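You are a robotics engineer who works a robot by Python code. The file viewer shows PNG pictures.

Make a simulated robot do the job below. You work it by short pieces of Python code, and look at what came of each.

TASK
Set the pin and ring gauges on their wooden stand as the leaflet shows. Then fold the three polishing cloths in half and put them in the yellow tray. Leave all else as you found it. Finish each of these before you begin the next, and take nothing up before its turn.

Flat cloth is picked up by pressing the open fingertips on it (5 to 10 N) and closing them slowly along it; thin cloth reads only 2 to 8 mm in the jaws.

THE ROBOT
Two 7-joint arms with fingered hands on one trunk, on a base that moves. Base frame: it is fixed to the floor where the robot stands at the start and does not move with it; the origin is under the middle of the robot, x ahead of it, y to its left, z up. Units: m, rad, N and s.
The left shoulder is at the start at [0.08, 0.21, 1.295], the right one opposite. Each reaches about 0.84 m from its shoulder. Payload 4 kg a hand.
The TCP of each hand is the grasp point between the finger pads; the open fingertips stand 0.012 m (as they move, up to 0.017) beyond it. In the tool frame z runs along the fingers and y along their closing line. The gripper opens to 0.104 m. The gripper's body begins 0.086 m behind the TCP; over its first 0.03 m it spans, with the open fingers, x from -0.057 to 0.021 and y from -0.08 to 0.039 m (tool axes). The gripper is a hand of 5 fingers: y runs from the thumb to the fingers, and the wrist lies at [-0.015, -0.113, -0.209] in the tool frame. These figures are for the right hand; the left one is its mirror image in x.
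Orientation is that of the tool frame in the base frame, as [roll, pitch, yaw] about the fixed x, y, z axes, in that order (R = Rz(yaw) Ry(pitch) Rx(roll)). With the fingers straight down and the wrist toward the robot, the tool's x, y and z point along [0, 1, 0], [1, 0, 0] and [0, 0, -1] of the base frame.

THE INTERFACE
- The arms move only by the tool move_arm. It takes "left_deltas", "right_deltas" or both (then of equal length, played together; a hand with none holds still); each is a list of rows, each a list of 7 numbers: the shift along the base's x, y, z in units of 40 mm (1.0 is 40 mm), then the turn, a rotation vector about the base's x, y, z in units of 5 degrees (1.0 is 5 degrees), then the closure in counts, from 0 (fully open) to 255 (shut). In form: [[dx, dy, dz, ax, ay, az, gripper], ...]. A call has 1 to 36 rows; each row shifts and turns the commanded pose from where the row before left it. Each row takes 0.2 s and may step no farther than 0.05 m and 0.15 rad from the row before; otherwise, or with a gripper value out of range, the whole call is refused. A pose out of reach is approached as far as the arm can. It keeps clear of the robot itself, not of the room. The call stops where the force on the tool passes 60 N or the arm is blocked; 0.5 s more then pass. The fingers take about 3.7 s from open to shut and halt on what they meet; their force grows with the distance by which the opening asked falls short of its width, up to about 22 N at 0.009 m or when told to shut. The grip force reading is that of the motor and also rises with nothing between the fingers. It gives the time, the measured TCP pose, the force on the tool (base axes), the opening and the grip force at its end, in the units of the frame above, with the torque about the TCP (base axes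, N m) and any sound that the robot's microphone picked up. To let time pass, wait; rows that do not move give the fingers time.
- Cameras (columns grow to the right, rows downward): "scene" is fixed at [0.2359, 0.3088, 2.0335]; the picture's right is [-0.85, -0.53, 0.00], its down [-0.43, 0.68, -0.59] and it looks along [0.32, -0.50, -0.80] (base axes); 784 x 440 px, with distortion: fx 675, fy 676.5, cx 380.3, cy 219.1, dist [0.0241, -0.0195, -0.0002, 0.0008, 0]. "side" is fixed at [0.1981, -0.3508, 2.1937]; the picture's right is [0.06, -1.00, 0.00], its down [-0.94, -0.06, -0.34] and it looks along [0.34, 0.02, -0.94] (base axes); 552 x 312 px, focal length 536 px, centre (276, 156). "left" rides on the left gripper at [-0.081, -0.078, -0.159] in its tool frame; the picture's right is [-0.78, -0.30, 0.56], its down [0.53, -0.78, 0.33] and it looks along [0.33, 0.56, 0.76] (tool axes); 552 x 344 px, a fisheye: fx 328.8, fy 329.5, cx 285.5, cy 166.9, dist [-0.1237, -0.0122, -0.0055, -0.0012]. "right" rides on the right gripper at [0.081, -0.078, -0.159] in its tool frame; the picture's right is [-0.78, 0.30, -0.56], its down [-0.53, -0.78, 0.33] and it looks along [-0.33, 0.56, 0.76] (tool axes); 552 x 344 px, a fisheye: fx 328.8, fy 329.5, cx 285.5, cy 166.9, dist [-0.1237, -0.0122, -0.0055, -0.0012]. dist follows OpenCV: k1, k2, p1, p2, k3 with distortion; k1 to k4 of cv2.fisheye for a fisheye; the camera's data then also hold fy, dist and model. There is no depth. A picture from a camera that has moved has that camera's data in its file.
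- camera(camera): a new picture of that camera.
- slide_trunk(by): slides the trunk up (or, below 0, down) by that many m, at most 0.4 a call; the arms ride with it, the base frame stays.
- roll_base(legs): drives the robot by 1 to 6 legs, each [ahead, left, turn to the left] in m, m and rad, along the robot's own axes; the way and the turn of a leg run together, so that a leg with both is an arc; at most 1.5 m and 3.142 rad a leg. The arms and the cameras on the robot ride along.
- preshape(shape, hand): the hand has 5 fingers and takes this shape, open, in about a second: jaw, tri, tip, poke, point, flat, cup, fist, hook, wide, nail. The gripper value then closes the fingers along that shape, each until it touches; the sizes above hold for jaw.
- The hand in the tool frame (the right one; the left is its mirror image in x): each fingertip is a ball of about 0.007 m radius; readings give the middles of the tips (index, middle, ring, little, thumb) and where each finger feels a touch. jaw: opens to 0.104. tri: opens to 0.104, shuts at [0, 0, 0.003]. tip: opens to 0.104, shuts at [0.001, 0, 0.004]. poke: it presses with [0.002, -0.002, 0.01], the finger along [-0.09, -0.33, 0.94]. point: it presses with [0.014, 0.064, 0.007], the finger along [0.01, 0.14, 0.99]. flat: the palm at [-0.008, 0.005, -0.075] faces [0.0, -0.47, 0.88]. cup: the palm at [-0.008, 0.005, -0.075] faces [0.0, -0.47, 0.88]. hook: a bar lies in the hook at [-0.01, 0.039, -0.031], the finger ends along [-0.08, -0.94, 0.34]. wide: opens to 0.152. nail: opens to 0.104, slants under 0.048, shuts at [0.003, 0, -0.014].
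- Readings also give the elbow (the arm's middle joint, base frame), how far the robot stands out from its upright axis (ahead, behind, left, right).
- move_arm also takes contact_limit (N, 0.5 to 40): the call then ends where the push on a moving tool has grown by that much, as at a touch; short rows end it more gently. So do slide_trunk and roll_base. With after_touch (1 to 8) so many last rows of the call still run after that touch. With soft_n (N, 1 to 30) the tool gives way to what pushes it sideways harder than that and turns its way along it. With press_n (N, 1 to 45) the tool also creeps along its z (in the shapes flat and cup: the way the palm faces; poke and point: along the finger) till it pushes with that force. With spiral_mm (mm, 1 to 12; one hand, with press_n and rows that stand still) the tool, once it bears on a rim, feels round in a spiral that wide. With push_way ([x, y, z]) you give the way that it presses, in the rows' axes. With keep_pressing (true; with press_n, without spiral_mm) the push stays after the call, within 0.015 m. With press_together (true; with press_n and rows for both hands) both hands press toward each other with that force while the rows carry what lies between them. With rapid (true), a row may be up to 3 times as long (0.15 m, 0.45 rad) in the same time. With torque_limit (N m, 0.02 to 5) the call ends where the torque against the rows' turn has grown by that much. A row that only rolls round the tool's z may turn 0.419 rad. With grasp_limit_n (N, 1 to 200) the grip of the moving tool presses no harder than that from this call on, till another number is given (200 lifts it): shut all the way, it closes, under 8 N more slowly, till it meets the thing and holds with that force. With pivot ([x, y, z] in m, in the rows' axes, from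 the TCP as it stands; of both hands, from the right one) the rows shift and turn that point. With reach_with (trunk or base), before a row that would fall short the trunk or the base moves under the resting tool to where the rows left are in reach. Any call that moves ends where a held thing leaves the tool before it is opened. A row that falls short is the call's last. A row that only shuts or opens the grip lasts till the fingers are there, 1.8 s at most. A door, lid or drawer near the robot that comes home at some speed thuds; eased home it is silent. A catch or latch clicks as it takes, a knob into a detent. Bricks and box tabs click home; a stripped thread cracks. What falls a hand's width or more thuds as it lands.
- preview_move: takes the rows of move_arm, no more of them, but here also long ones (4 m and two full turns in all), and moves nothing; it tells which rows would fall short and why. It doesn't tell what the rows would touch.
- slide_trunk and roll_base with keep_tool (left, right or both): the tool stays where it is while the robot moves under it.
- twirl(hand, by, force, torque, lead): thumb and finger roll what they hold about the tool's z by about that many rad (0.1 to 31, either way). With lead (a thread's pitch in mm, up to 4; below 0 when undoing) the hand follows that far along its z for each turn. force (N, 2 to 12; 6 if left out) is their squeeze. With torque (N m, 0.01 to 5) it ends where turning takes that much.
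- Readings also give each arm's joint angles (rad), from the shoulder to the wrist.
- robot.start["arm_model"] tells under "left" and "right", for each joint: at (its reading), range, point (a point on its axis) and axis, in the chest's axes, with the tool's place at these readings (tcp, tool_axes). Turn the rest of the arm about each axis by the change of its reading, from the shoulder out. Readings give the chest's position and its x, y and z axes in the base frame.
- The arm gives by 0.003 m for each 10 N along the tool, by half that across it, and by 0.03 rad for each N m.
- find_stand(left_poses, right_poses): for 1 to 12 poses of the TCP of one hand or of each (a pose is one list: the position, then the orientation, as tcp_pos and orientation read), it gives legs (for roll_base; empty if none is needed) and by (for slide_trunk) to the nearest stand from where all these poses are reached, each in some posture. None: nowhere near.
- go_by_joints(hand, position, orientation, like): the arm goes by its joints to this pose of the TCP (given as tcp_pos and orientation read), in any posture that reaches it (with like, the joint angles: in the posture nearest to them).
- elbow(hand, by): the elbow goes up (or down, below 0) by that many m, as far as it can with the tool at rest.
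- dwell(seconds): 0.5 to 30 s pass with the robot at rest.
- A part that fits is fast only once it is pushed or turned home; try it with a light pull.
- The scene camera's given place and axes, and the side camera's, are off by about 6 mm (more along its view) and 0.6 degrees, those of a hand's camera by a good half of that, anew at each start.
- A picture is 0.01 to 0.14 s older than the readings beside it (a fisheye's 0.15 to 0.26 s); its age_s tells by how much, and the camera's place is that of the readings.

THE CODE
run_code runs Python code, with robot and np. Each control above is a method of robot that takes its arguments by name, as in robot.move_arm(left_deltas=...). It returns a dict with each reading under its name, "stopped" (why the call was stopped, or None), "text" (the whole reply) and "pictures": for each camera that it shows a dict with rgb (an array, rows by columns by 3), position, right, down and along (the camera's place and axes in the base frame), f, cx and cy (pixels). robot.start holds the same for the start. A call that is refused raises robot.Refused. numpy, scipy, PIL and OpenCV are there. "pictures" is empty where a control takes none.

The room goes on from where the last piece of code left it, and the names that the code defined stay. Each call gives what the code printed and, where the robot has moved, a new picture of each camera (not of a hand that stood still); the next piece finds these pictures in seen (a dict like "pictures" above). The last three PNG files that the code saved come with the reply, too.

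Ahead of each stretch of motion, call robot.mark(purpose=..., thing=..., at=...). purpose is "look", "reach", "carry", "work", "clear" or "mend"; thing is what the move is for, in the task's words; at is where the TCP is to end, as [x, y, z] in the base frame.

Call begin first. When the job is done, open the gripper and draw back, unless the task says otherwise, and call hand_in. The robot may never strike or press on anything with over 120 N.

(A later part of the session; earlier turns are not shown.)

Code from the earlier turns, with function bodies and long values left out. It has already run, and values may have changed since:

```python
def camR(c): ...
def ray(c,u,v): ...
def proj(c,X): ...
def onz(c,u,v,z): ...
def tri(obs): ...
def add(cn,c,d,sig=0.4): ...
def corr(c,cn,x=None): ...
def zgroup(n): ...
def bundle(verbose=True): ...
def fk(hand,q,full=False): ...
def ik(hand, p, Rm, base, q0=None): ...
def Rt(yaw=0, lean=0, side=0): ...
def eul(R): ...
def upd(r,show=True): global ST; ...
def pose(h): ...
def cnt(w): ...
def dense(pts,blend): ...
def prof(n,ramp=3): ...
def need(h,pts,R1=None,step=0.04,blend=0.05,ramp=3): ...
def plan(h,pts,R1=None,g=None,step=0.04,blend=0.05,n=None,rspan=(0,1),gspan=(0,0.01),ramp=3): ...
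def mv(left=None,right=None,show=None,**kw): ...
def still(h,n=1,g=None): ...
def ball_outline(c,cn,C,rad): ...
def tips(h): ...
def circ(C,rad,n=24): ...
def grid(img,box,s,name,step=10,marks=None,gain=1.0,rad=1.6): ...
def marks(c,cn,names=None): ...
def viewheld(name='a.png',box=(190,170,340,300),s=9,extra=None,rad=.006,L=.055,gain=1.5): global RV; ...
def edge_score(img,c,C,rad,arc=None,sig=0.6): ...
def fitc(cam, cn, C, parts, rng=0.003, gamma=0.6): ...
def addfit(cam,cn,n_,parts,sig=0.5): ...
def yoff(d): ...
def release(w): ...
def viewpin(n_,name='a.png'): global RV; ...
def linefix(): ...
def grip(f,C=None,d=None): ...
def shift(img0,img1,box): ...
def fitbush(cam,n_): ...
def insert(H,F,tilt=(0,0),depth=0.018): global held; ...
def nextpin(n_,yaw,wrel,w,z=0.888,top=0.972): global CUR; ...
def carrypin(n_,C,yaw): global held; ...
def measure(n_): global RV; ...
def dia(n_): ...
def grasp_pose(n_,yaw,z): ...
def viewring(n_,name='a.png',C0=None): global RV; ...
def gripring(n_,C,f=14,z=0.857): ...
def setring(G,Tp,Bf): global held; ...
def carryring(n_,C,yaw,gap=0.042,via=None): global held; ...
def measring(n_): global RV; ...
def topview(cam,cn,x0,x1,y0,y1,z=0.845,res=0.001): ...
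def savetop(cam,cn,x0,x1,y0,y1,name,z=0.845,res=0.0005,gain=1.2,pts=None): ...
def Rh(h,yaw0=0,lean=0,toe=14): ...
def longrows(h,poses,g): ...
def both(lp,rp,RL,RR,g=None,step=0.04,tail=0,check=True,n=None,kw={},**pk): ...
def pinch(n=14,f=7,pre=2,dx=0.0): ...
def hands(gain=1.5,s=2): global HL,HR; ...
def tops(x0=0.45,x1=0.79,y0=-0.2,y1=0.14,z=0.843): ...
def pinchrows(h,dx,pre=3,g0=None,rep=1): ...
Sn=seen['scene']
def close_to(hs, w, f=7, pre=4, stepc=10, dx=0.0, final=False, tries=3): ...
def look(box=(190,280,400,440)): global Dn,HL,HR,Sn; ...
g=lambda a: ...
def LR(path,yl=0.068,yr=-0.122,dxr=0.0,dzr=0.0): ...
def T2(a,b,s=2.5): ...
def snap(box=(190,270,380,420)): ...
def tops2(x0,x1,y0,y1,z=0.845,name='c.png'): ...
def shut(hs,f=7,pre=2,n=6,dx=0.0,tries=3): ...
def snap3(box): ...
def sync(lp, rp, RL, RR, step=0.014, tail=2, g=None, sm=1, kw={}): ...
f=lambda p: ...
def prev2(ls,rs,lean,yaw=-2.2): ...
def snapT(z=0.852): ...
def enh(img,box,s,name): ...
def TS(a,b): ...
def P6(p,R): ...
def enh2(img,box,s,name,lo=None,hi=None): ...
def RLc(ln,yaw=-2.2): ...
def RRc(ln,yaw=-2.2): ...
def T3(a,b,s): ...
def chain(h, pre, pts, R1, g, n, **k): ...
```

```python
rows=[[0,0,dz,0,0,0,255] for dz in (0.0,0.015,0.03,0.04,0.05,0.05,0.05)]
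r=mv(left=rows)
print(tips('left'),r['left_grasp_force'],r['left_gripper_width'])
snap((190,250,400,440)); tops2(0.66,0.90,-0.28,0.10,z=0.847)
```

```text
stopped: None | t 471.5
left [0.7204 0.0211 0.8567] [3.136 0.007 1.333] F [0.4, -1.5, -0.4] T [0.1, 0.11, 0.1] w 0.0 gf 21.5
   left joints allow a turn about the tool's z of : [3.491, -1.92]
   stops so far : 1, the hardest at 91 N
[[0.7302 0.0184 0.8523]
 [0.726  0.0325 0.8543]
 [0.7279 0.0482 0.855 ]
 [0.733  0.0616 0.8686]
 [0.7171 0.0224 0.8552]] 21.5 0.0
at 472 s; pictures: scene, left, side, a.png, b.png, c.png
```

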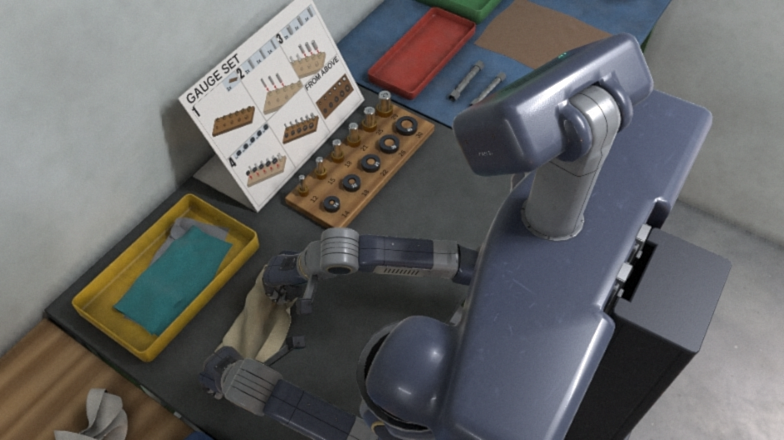

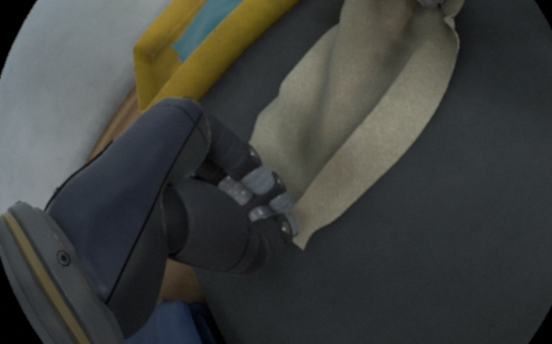

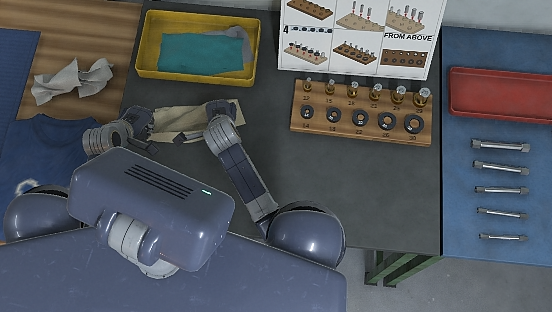

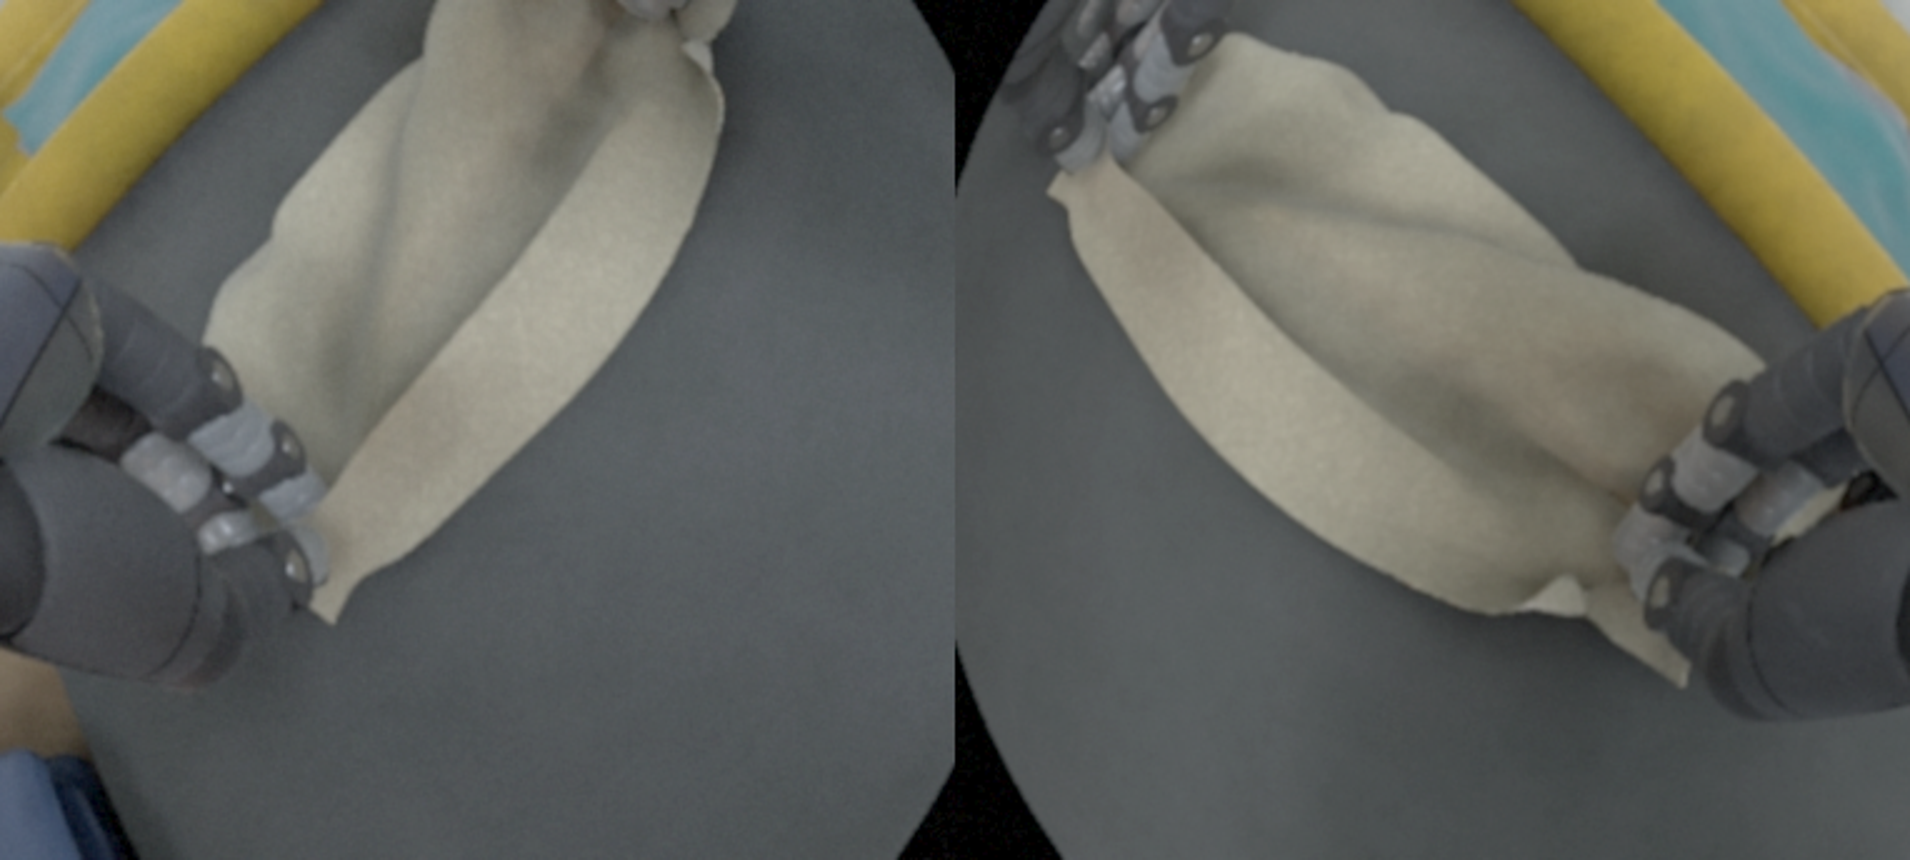

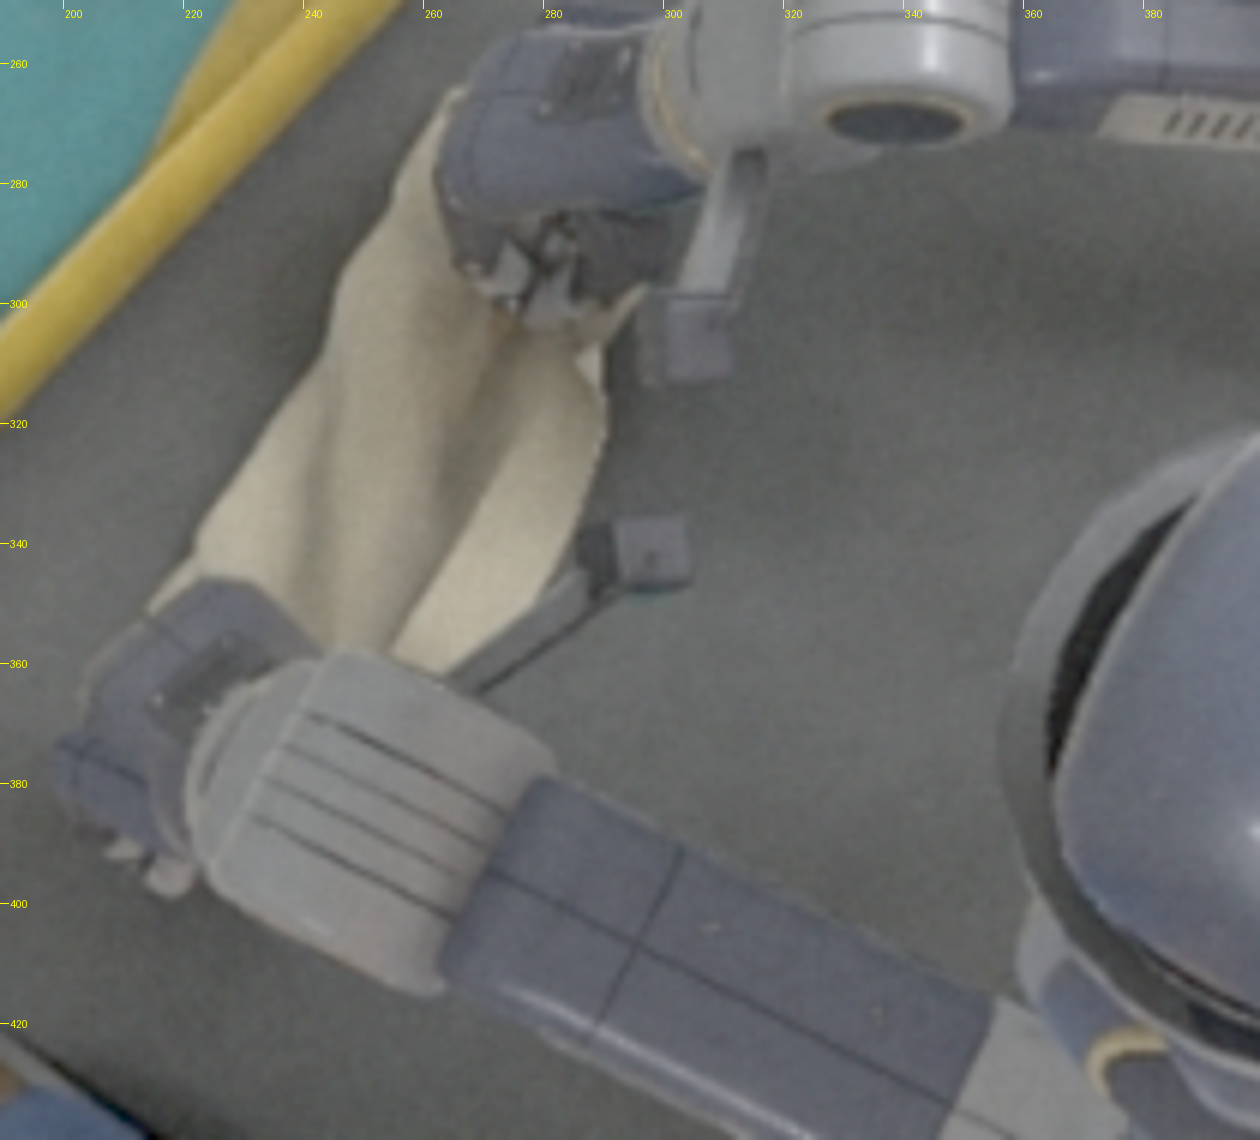

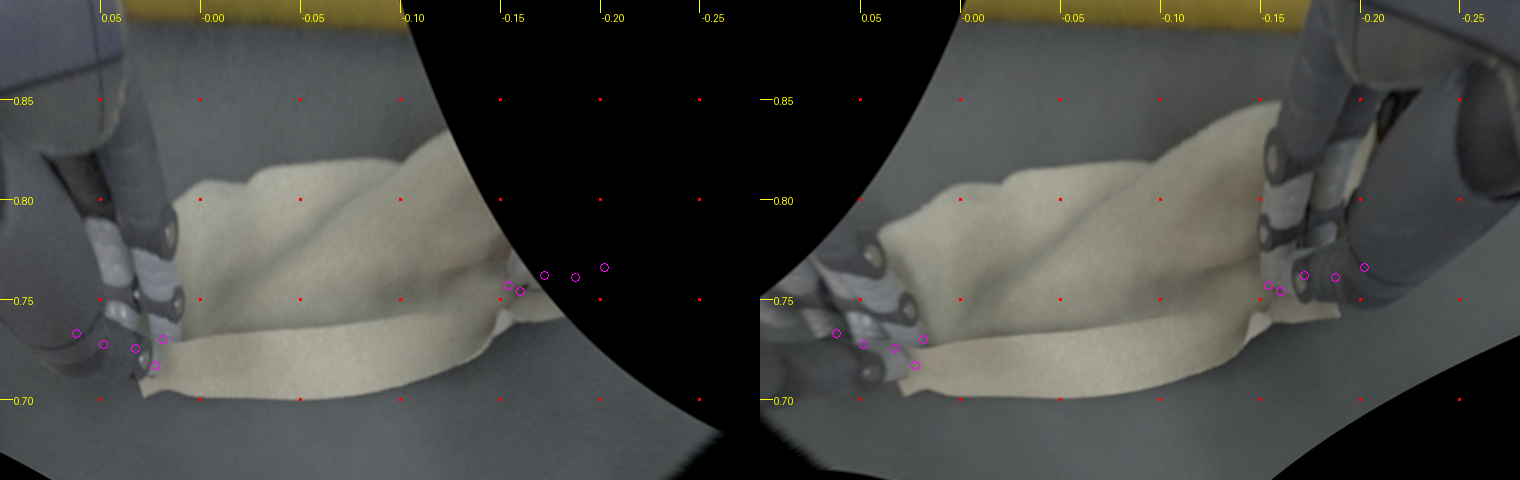

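```python
robot.mark(purpose='carry',thing='cream polishing cloth, lift by its edge toward the yellow tray',at=[0.82,0.017,1.115])
lp=[[0.735,0.019,0.885],[0.765,0.018,0.98],[0.82,0.017,1.115]]
rp=[[0.752,-0.163,0.887],[0.768,-0.163,0.98],[0.82,-0.164,1.115]]
r=sync(lp,rp,Rh('left',0,4),Rh('right',0,4),step=0.018,tail=2)
print(r['left_grasp_force'],r['right_grasp_force'])
snap((130,180,400,440))
```

```text
stopped: None | t 475.8
left [0.821  0.0174 1.1147] [ 3.081 -0.019  1.324] F [-0.5, -0.7, -1.2] T [0.11, -0.15, -0.04] w 0.0 gf 22.4
right [ 0.8202 -0.1633  1.1153] [3.074 0.016 1.812] F [0.4, 0.8, 0.2] T [0.06, 0.11, -0.18] w 0.003 gf 22.2
   left_mean force : [-0.23, -0.77, -1.17]
   right_mean force : [0.21, 0.59, -0.1]
   left joints allow a turn about the tool's z of : [3.142, -3.316]
   right joints allow a turn about the tool's z of : [2.094, -2.443]
   stops so far : 1, the hardest at 91 N
22.4 22.2
at 476 s; pictures: scene, right, left, side, c.png, a.png, b.png
```

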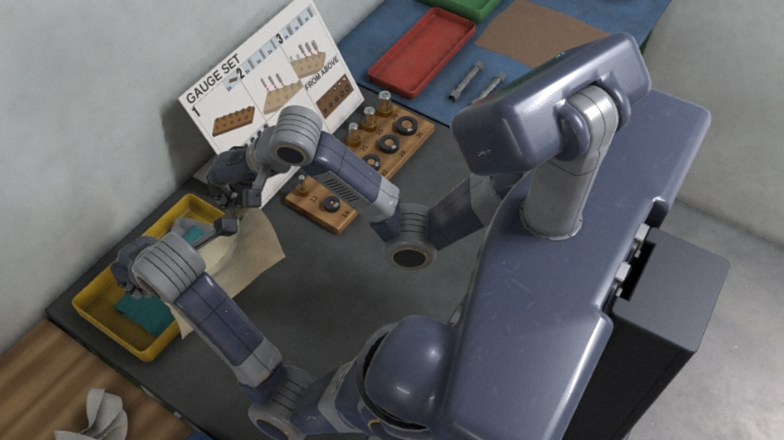

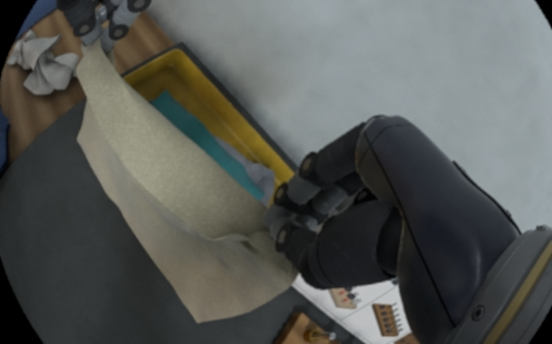

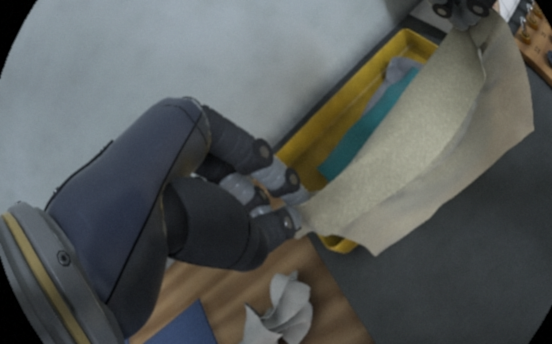

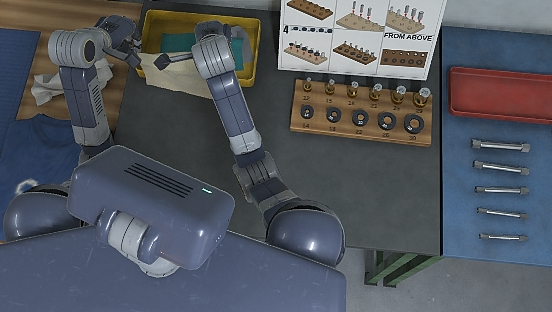

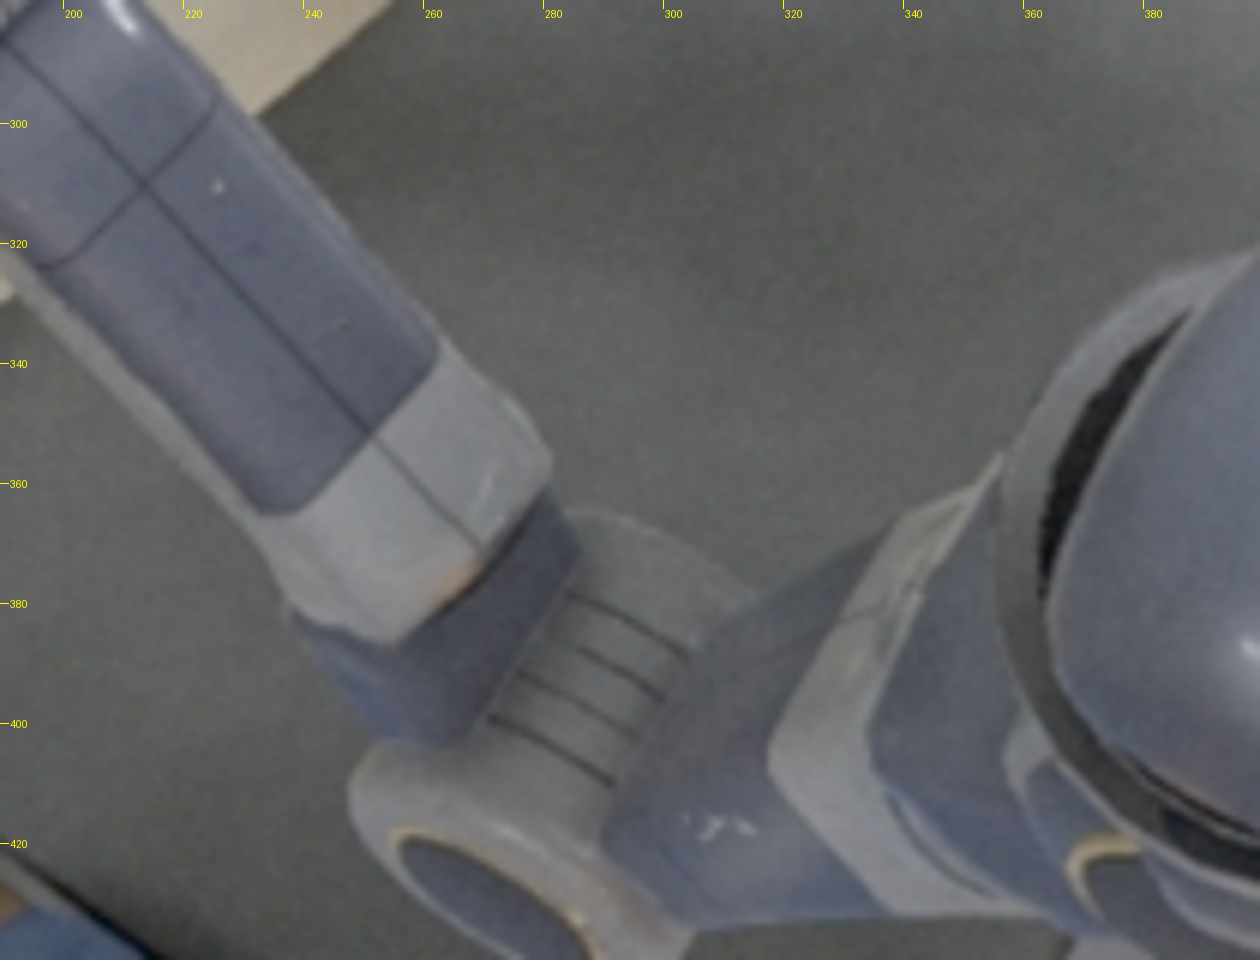

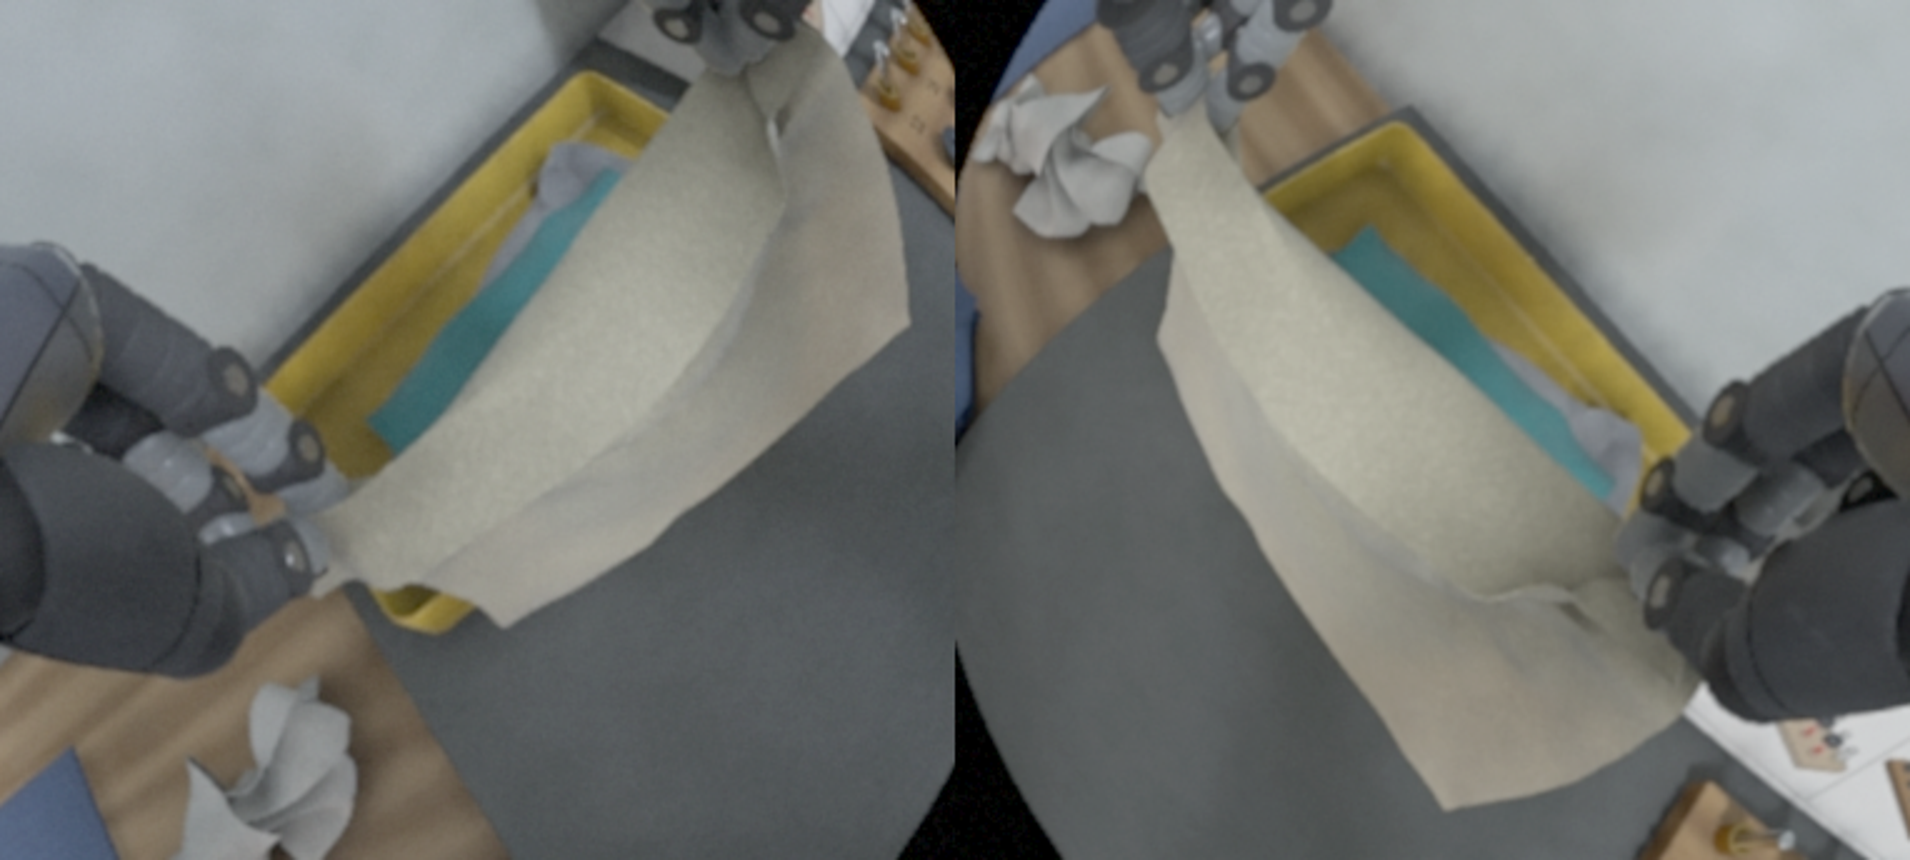

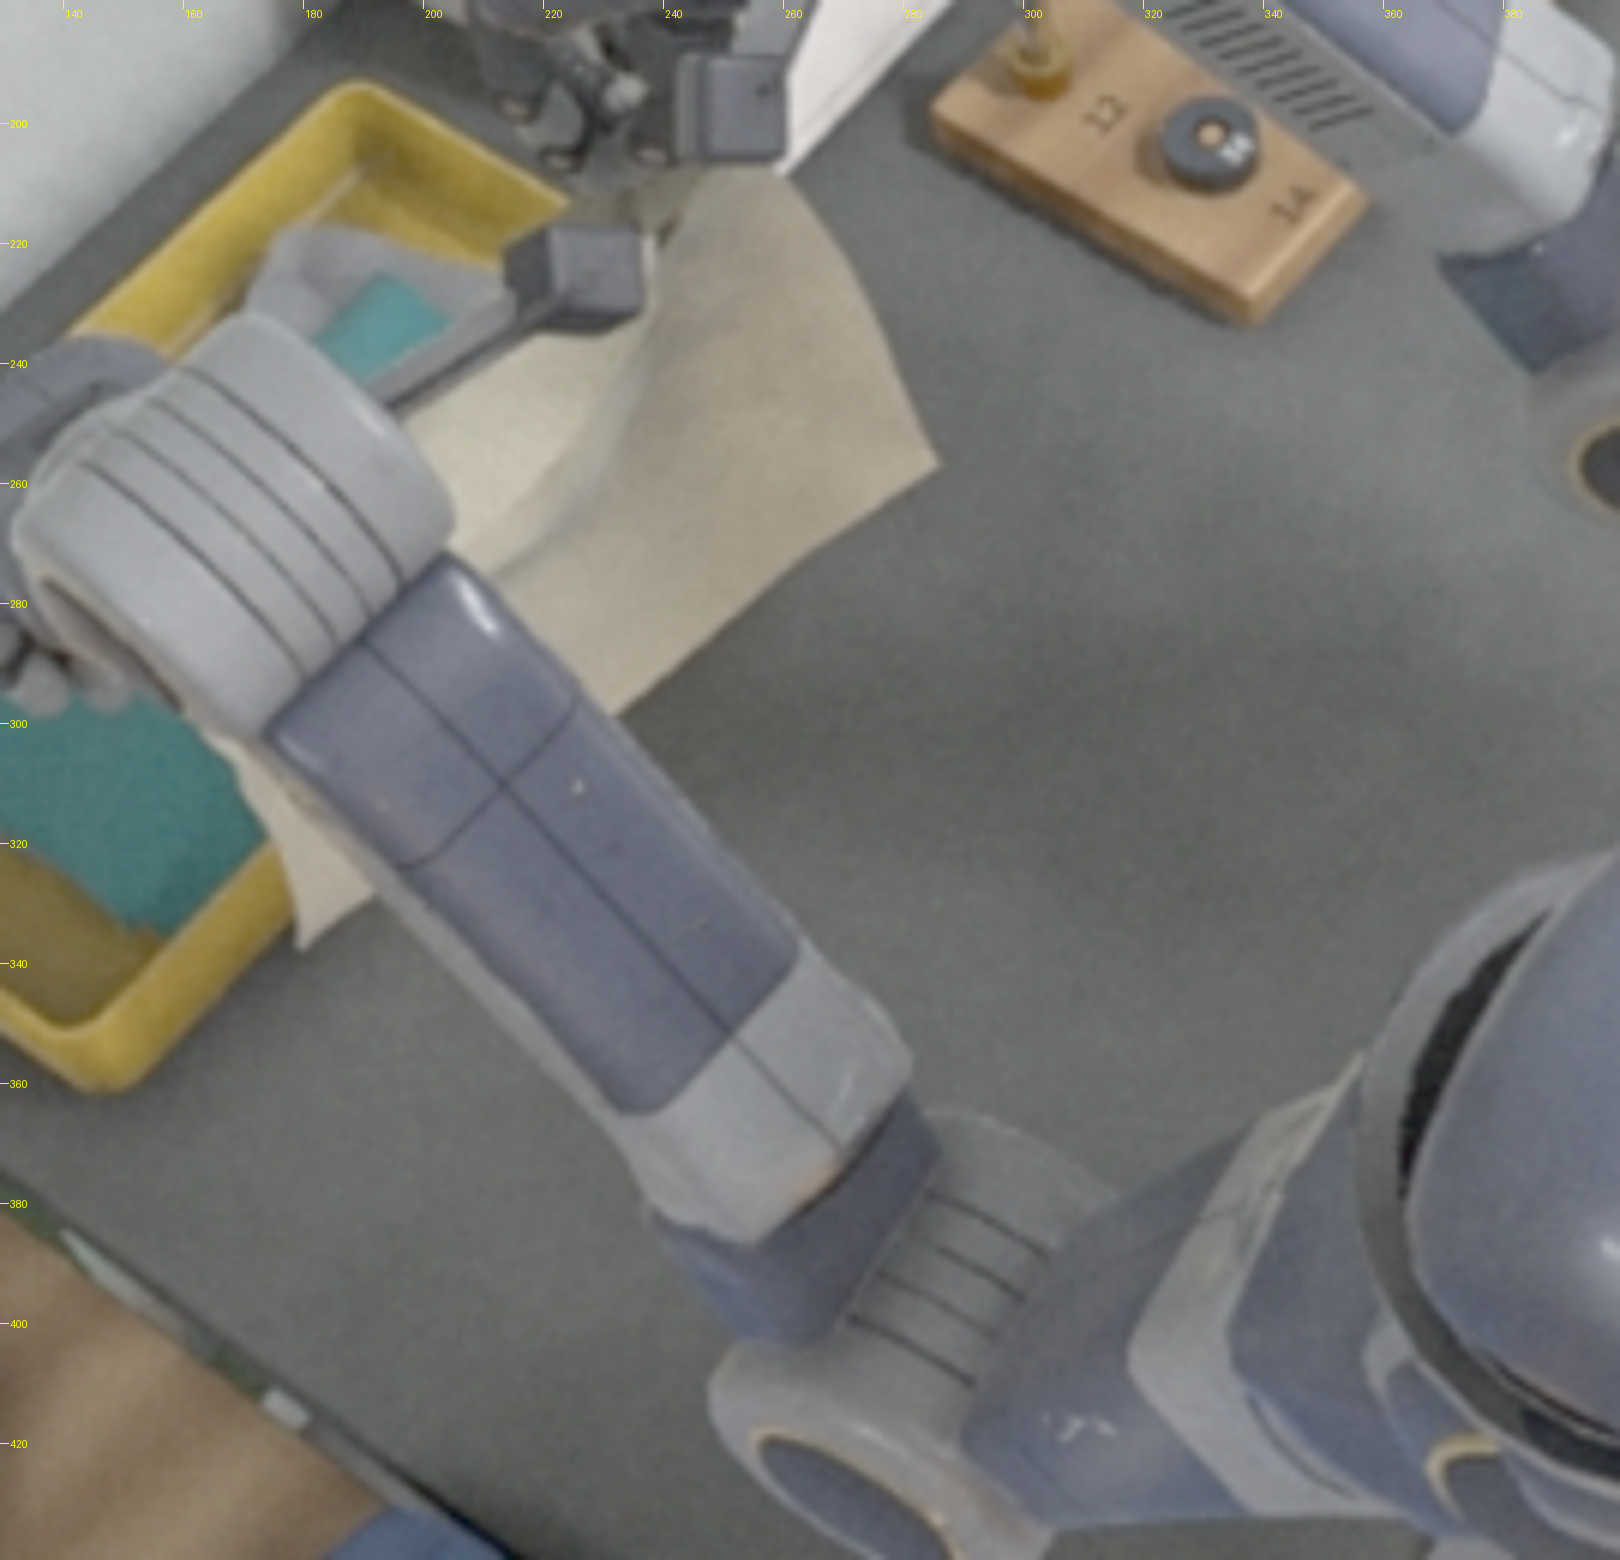

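```python
print(TS((503,628),(1158,340))); print(TS((910,325),(1447,810)))
print(TS((313,597),(1160,115)))
print(TS((785,190),(1480,597)))
print(TS((660,535),(1235,505)))
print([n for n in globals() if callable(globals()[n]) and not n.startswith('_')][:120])
```

```text
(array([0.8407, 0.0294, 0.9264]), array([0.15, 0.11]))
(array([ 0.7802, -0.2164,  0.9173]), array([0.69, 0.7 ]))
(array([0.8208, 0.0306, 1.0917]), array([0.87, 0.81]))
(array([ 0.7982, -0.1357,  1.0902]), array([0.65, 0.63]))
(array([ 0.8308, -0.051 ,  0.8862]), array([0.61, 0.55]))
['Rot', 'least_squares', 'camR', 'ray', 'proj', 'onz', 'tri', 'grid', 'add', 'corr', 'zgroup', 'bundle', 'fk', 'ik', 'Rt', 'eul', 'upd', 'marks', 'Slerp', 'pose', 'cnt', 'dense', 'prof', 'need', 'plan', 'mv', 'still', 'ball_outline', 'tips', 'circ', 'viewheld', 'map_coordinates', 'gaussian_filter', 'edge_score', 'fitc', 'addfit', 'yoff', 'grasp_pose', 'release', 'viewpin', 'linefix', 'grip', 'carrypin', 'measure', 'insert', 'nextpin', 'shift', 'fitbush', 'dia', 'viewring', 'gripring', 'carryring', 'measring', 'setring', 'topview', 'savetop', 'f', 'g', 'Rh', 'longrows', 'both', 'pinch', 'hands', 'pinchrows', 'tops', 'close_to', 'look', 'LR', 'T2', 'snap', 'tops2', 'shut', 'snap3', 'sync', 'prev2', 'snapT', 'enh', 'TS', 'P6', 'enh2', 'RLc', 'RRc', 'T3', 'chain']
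at 476 s; pictures: none, as the robot has not moved
```

```python
cR=corr(HR,'right'); cS=corr(Sn,'scene'); cL=corr(HL,'left')
eR=np.array([(1158,340),(1190,420),(1222,487),(1248,520),(1290,595),(1340,665),(1385,722),(1415,765),(1447,810)],float)
eR=np.c_[(eR[:,0]-955+.5)/2.5-.5,(eR[:,1]+.5)/2.5-.5]
eS=np.array([(300,950),(375,900),(615,715),(700,645),(800,560),(870,510),(941,465)],float)
eS=np.c_[130+(eS[:,0]+.5)/6-.5,180+(eS[:,1]+.5)/6-.5]
D=np.vstack([np.linspace(eS[i],eS[i+1],40) for i in range(len(eS)-1)])
for u,v in eR:
    best=None
    for s in D:
        X,e=tri([(cR,u,v),(cS,*s)])
        if best is None or e.sum()<best[1].sum(): best=(X,e)
    print(best, proj(cL,best[0])[0]*2.5-[425,0])
```

```text
(array([0.8385, 0.0283, 0.9275]), array([1.39, 0.89])) [506.1107 629.0903]
(array([ 0.8315, -0.0103,  0.917 ]), array([0.11, 0.12])) [584.5342 583.6832]
(array([ 0.821 , -0.0452,  0.9206]), array([0.19, 0.16])) [651.6968 541.5169]
(array([ 0.8219, -0.0638,  0.9122]), array([0.15, 0.06])) [681.4903 514.0445]
(array([ 0.8095, -0.1011,  0.9188]), array([0.02, 0.04])) [749.7644 466.1759]
(array([ 0.8011, -0.1375,  0.921 ]), array([0.13, 0.1 ])) [807.4161 415.9802]
(array([ 0.7941, -0.1685,  0.9225]), array([0.03, 0.02])) [851.0948 374.5583]
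(array([ 0.7863, -0.1902,  0.9249]), array([0.08, 0.04])) [882.3659 348.9813]
(array([ 0.7779, -0.2138,  0.925 ]), array([0.13, 0.08])) [912.4018 324.5527]
at 476 s; pictures: none, as the robot has not moved
```

```python
robot.mark(purpose='carry',thing='cream polishing cloth, lower edge into the yellow tray',at=[0.912,0.021,1.062])
lp=[[0.88,0.020,1.112],[0.902,0.021,1.10],[0.908,0.021,1.068]]
rp=[[0.92,-0.156,1.112],[0.946,-0.155,1.10],[0.952,-0.155,1.068]]
r=sync(lp,rp,Rh('left',14,7),Rh('right',14,7),step=0.011,tail=3)
if r: 
    print(r['left_grasp_force'],r['right_grasp_force'])
    snapT(0.862)
```

```text
stopped: None | t 480.3
left [0.9085 0.0214 1.0682] [ 3.018 -0.033  1.573] F [-0.2, -1.2, -0.3] T [0.12, -0.04, 0.08] w 0.0 gf 22.8
right [ 0.9518 -0.1548  1.0676] [3.026 0.028 2.056] F [0.2, -1.0, 1.7] T [-0.03, 0.02, 0.23] w 0.003 gf 22.2
   left_mean force : [-0.15, -1.17, -0.42]
   right_mean force : [0.49, -0.8, 1.61]
   left joints allow a turn about the tool's z of : [2.094, -2.269]
   right joints allow a turn about the tool's z of : [1.571, -1.047]
   stops so far : 1, the hardest at 91 N
22.8 22.2
at 481 s; pictures: scene, right, left, side, a.png, b.png, c.png
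```

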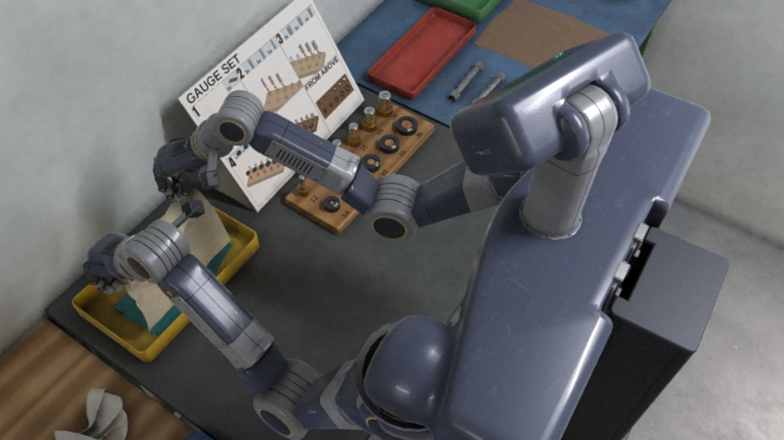

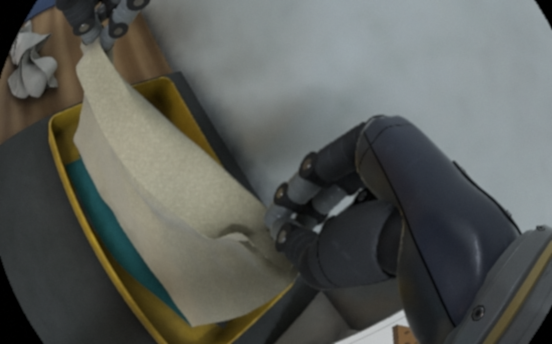

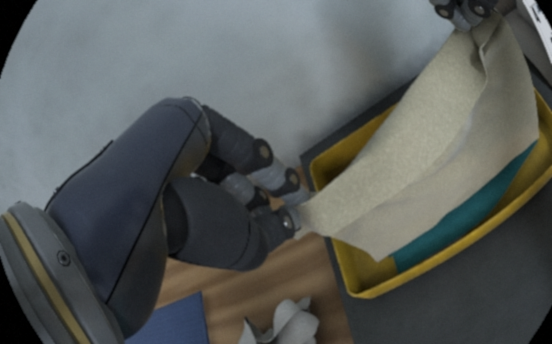

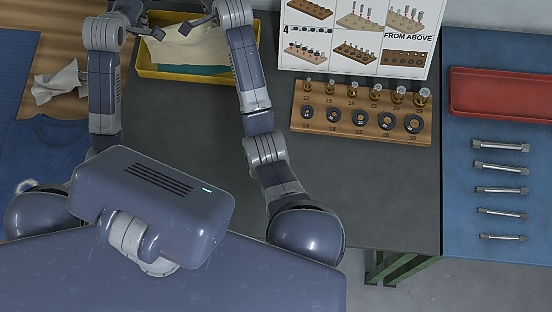

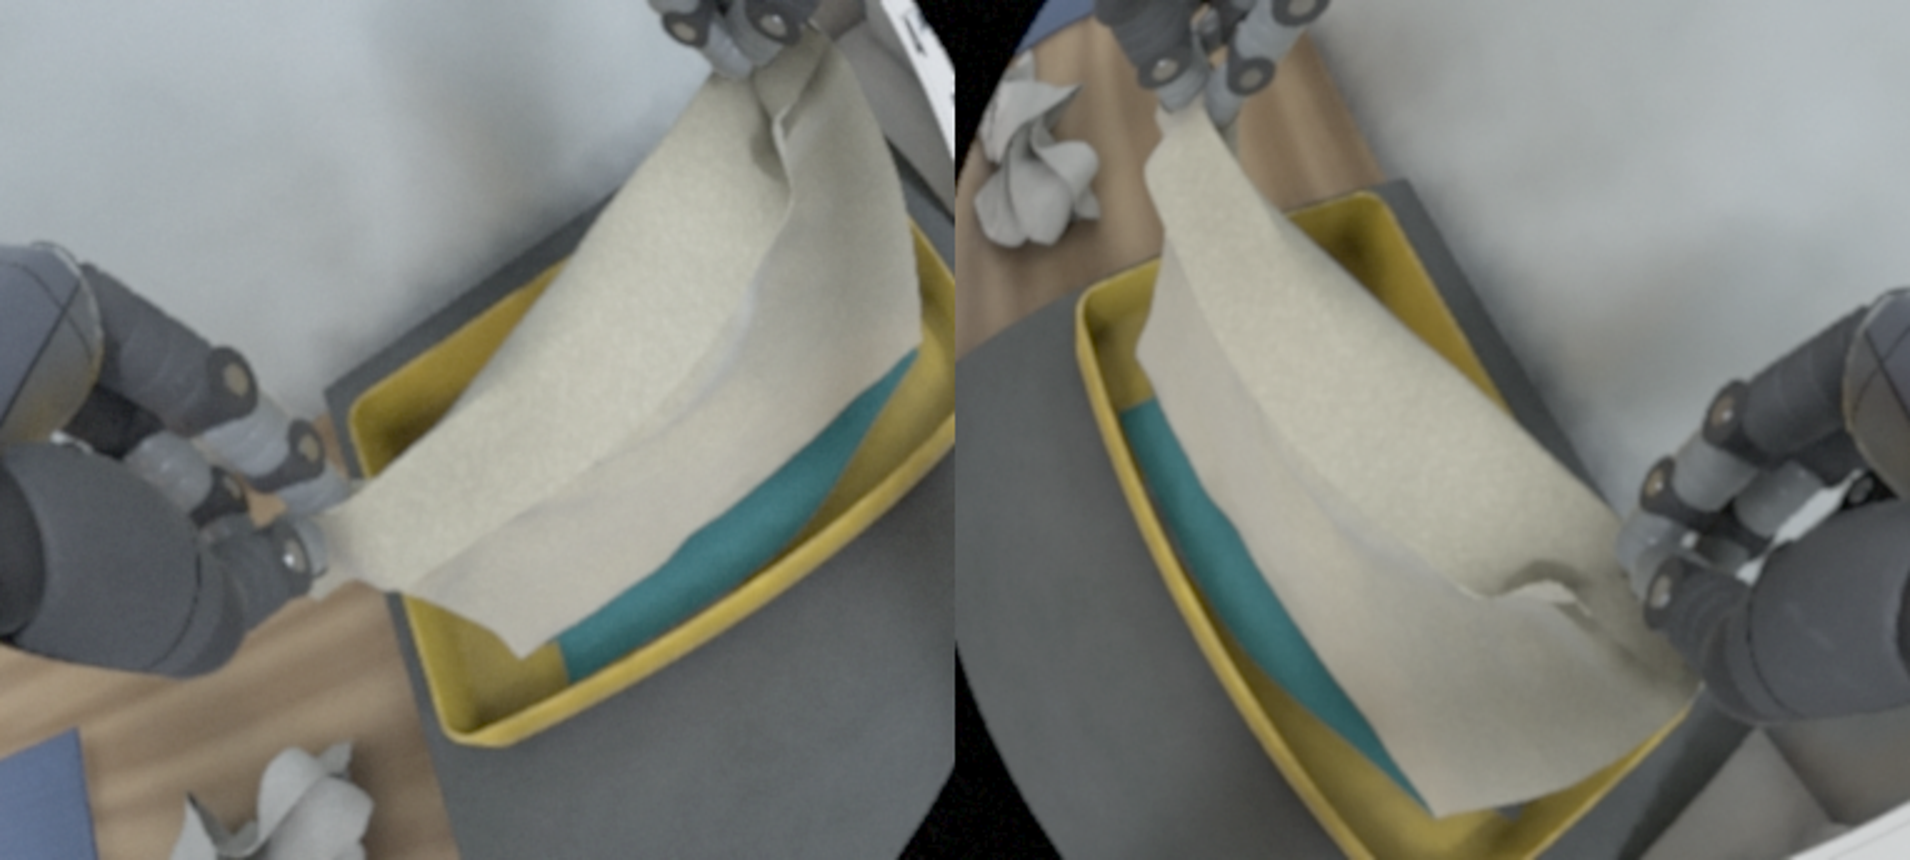

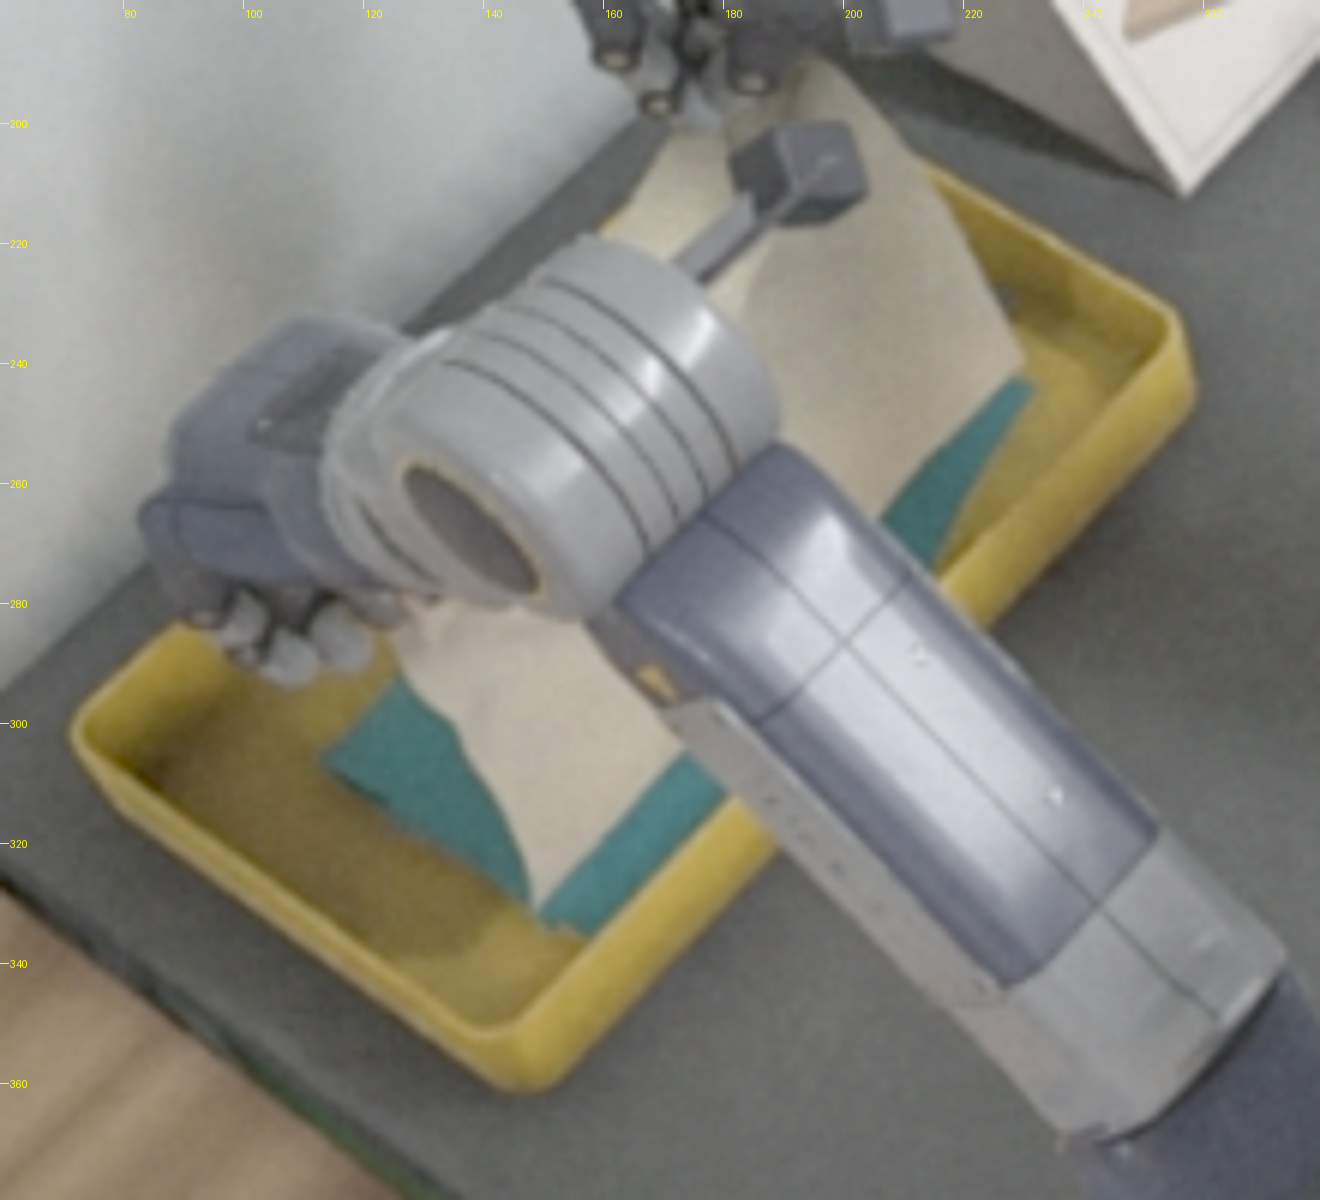

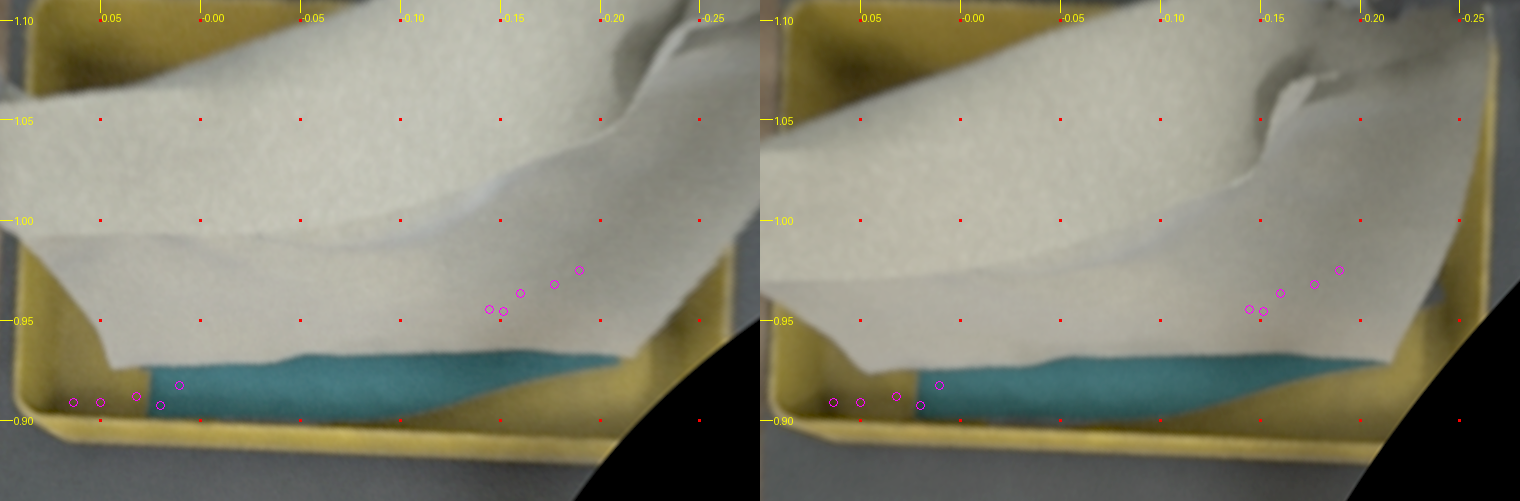

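```python
robot.mark(purpose='work',thing='cream polishing cloth, lay its first half in the tray',at=[1.0,0.019,0.98])
lp=[[0.913,0.021,1.052],[0.945,0.020,1.022],[0.998,0.019,0.978]]
rp=[[0.954,-0.155,1.052],[0.973,-0.157,1.022],[1.008,-0.161,0.978]]
r=sync(lp,rp,Rh('left',3,10),Rh('right',3,10),step=0.009,tail=2)
if r: 
    print(r['left_grasp_force'],r['right_grasp_force'])
    snapT(0.862)
```

```text
stopped: None | t 485.2
left [0.9975 0.0189 0.9784] [ 2.969 -0.041  1.383] F [0.2, -2.0, 0.4] T [0.32, 0.06, 0.07] w 0.0 gf 22.3
right [ 1.0081 -0.162   0.978 ] [2.967 0.05  1.867] F [0.5, -1.2, 0.9] T [0.34, 0.11, 0.14] w 0.003 gf 21.7
   left_mean force : [-0.01, -2.18, 0.66]
   right_mean force : [0.58, -1.22, 0.99]
   left joints allow a turn about the tool's z of : [1.047, -1.571]
   right joints allow a turn about the tool's z of : [0.873, -0.873]
   stops so far : 1, the hardest at 91 N
22.3 21.7
at 485 s; pictures: scene, right, left, side, a.png, b.png, c.png
```

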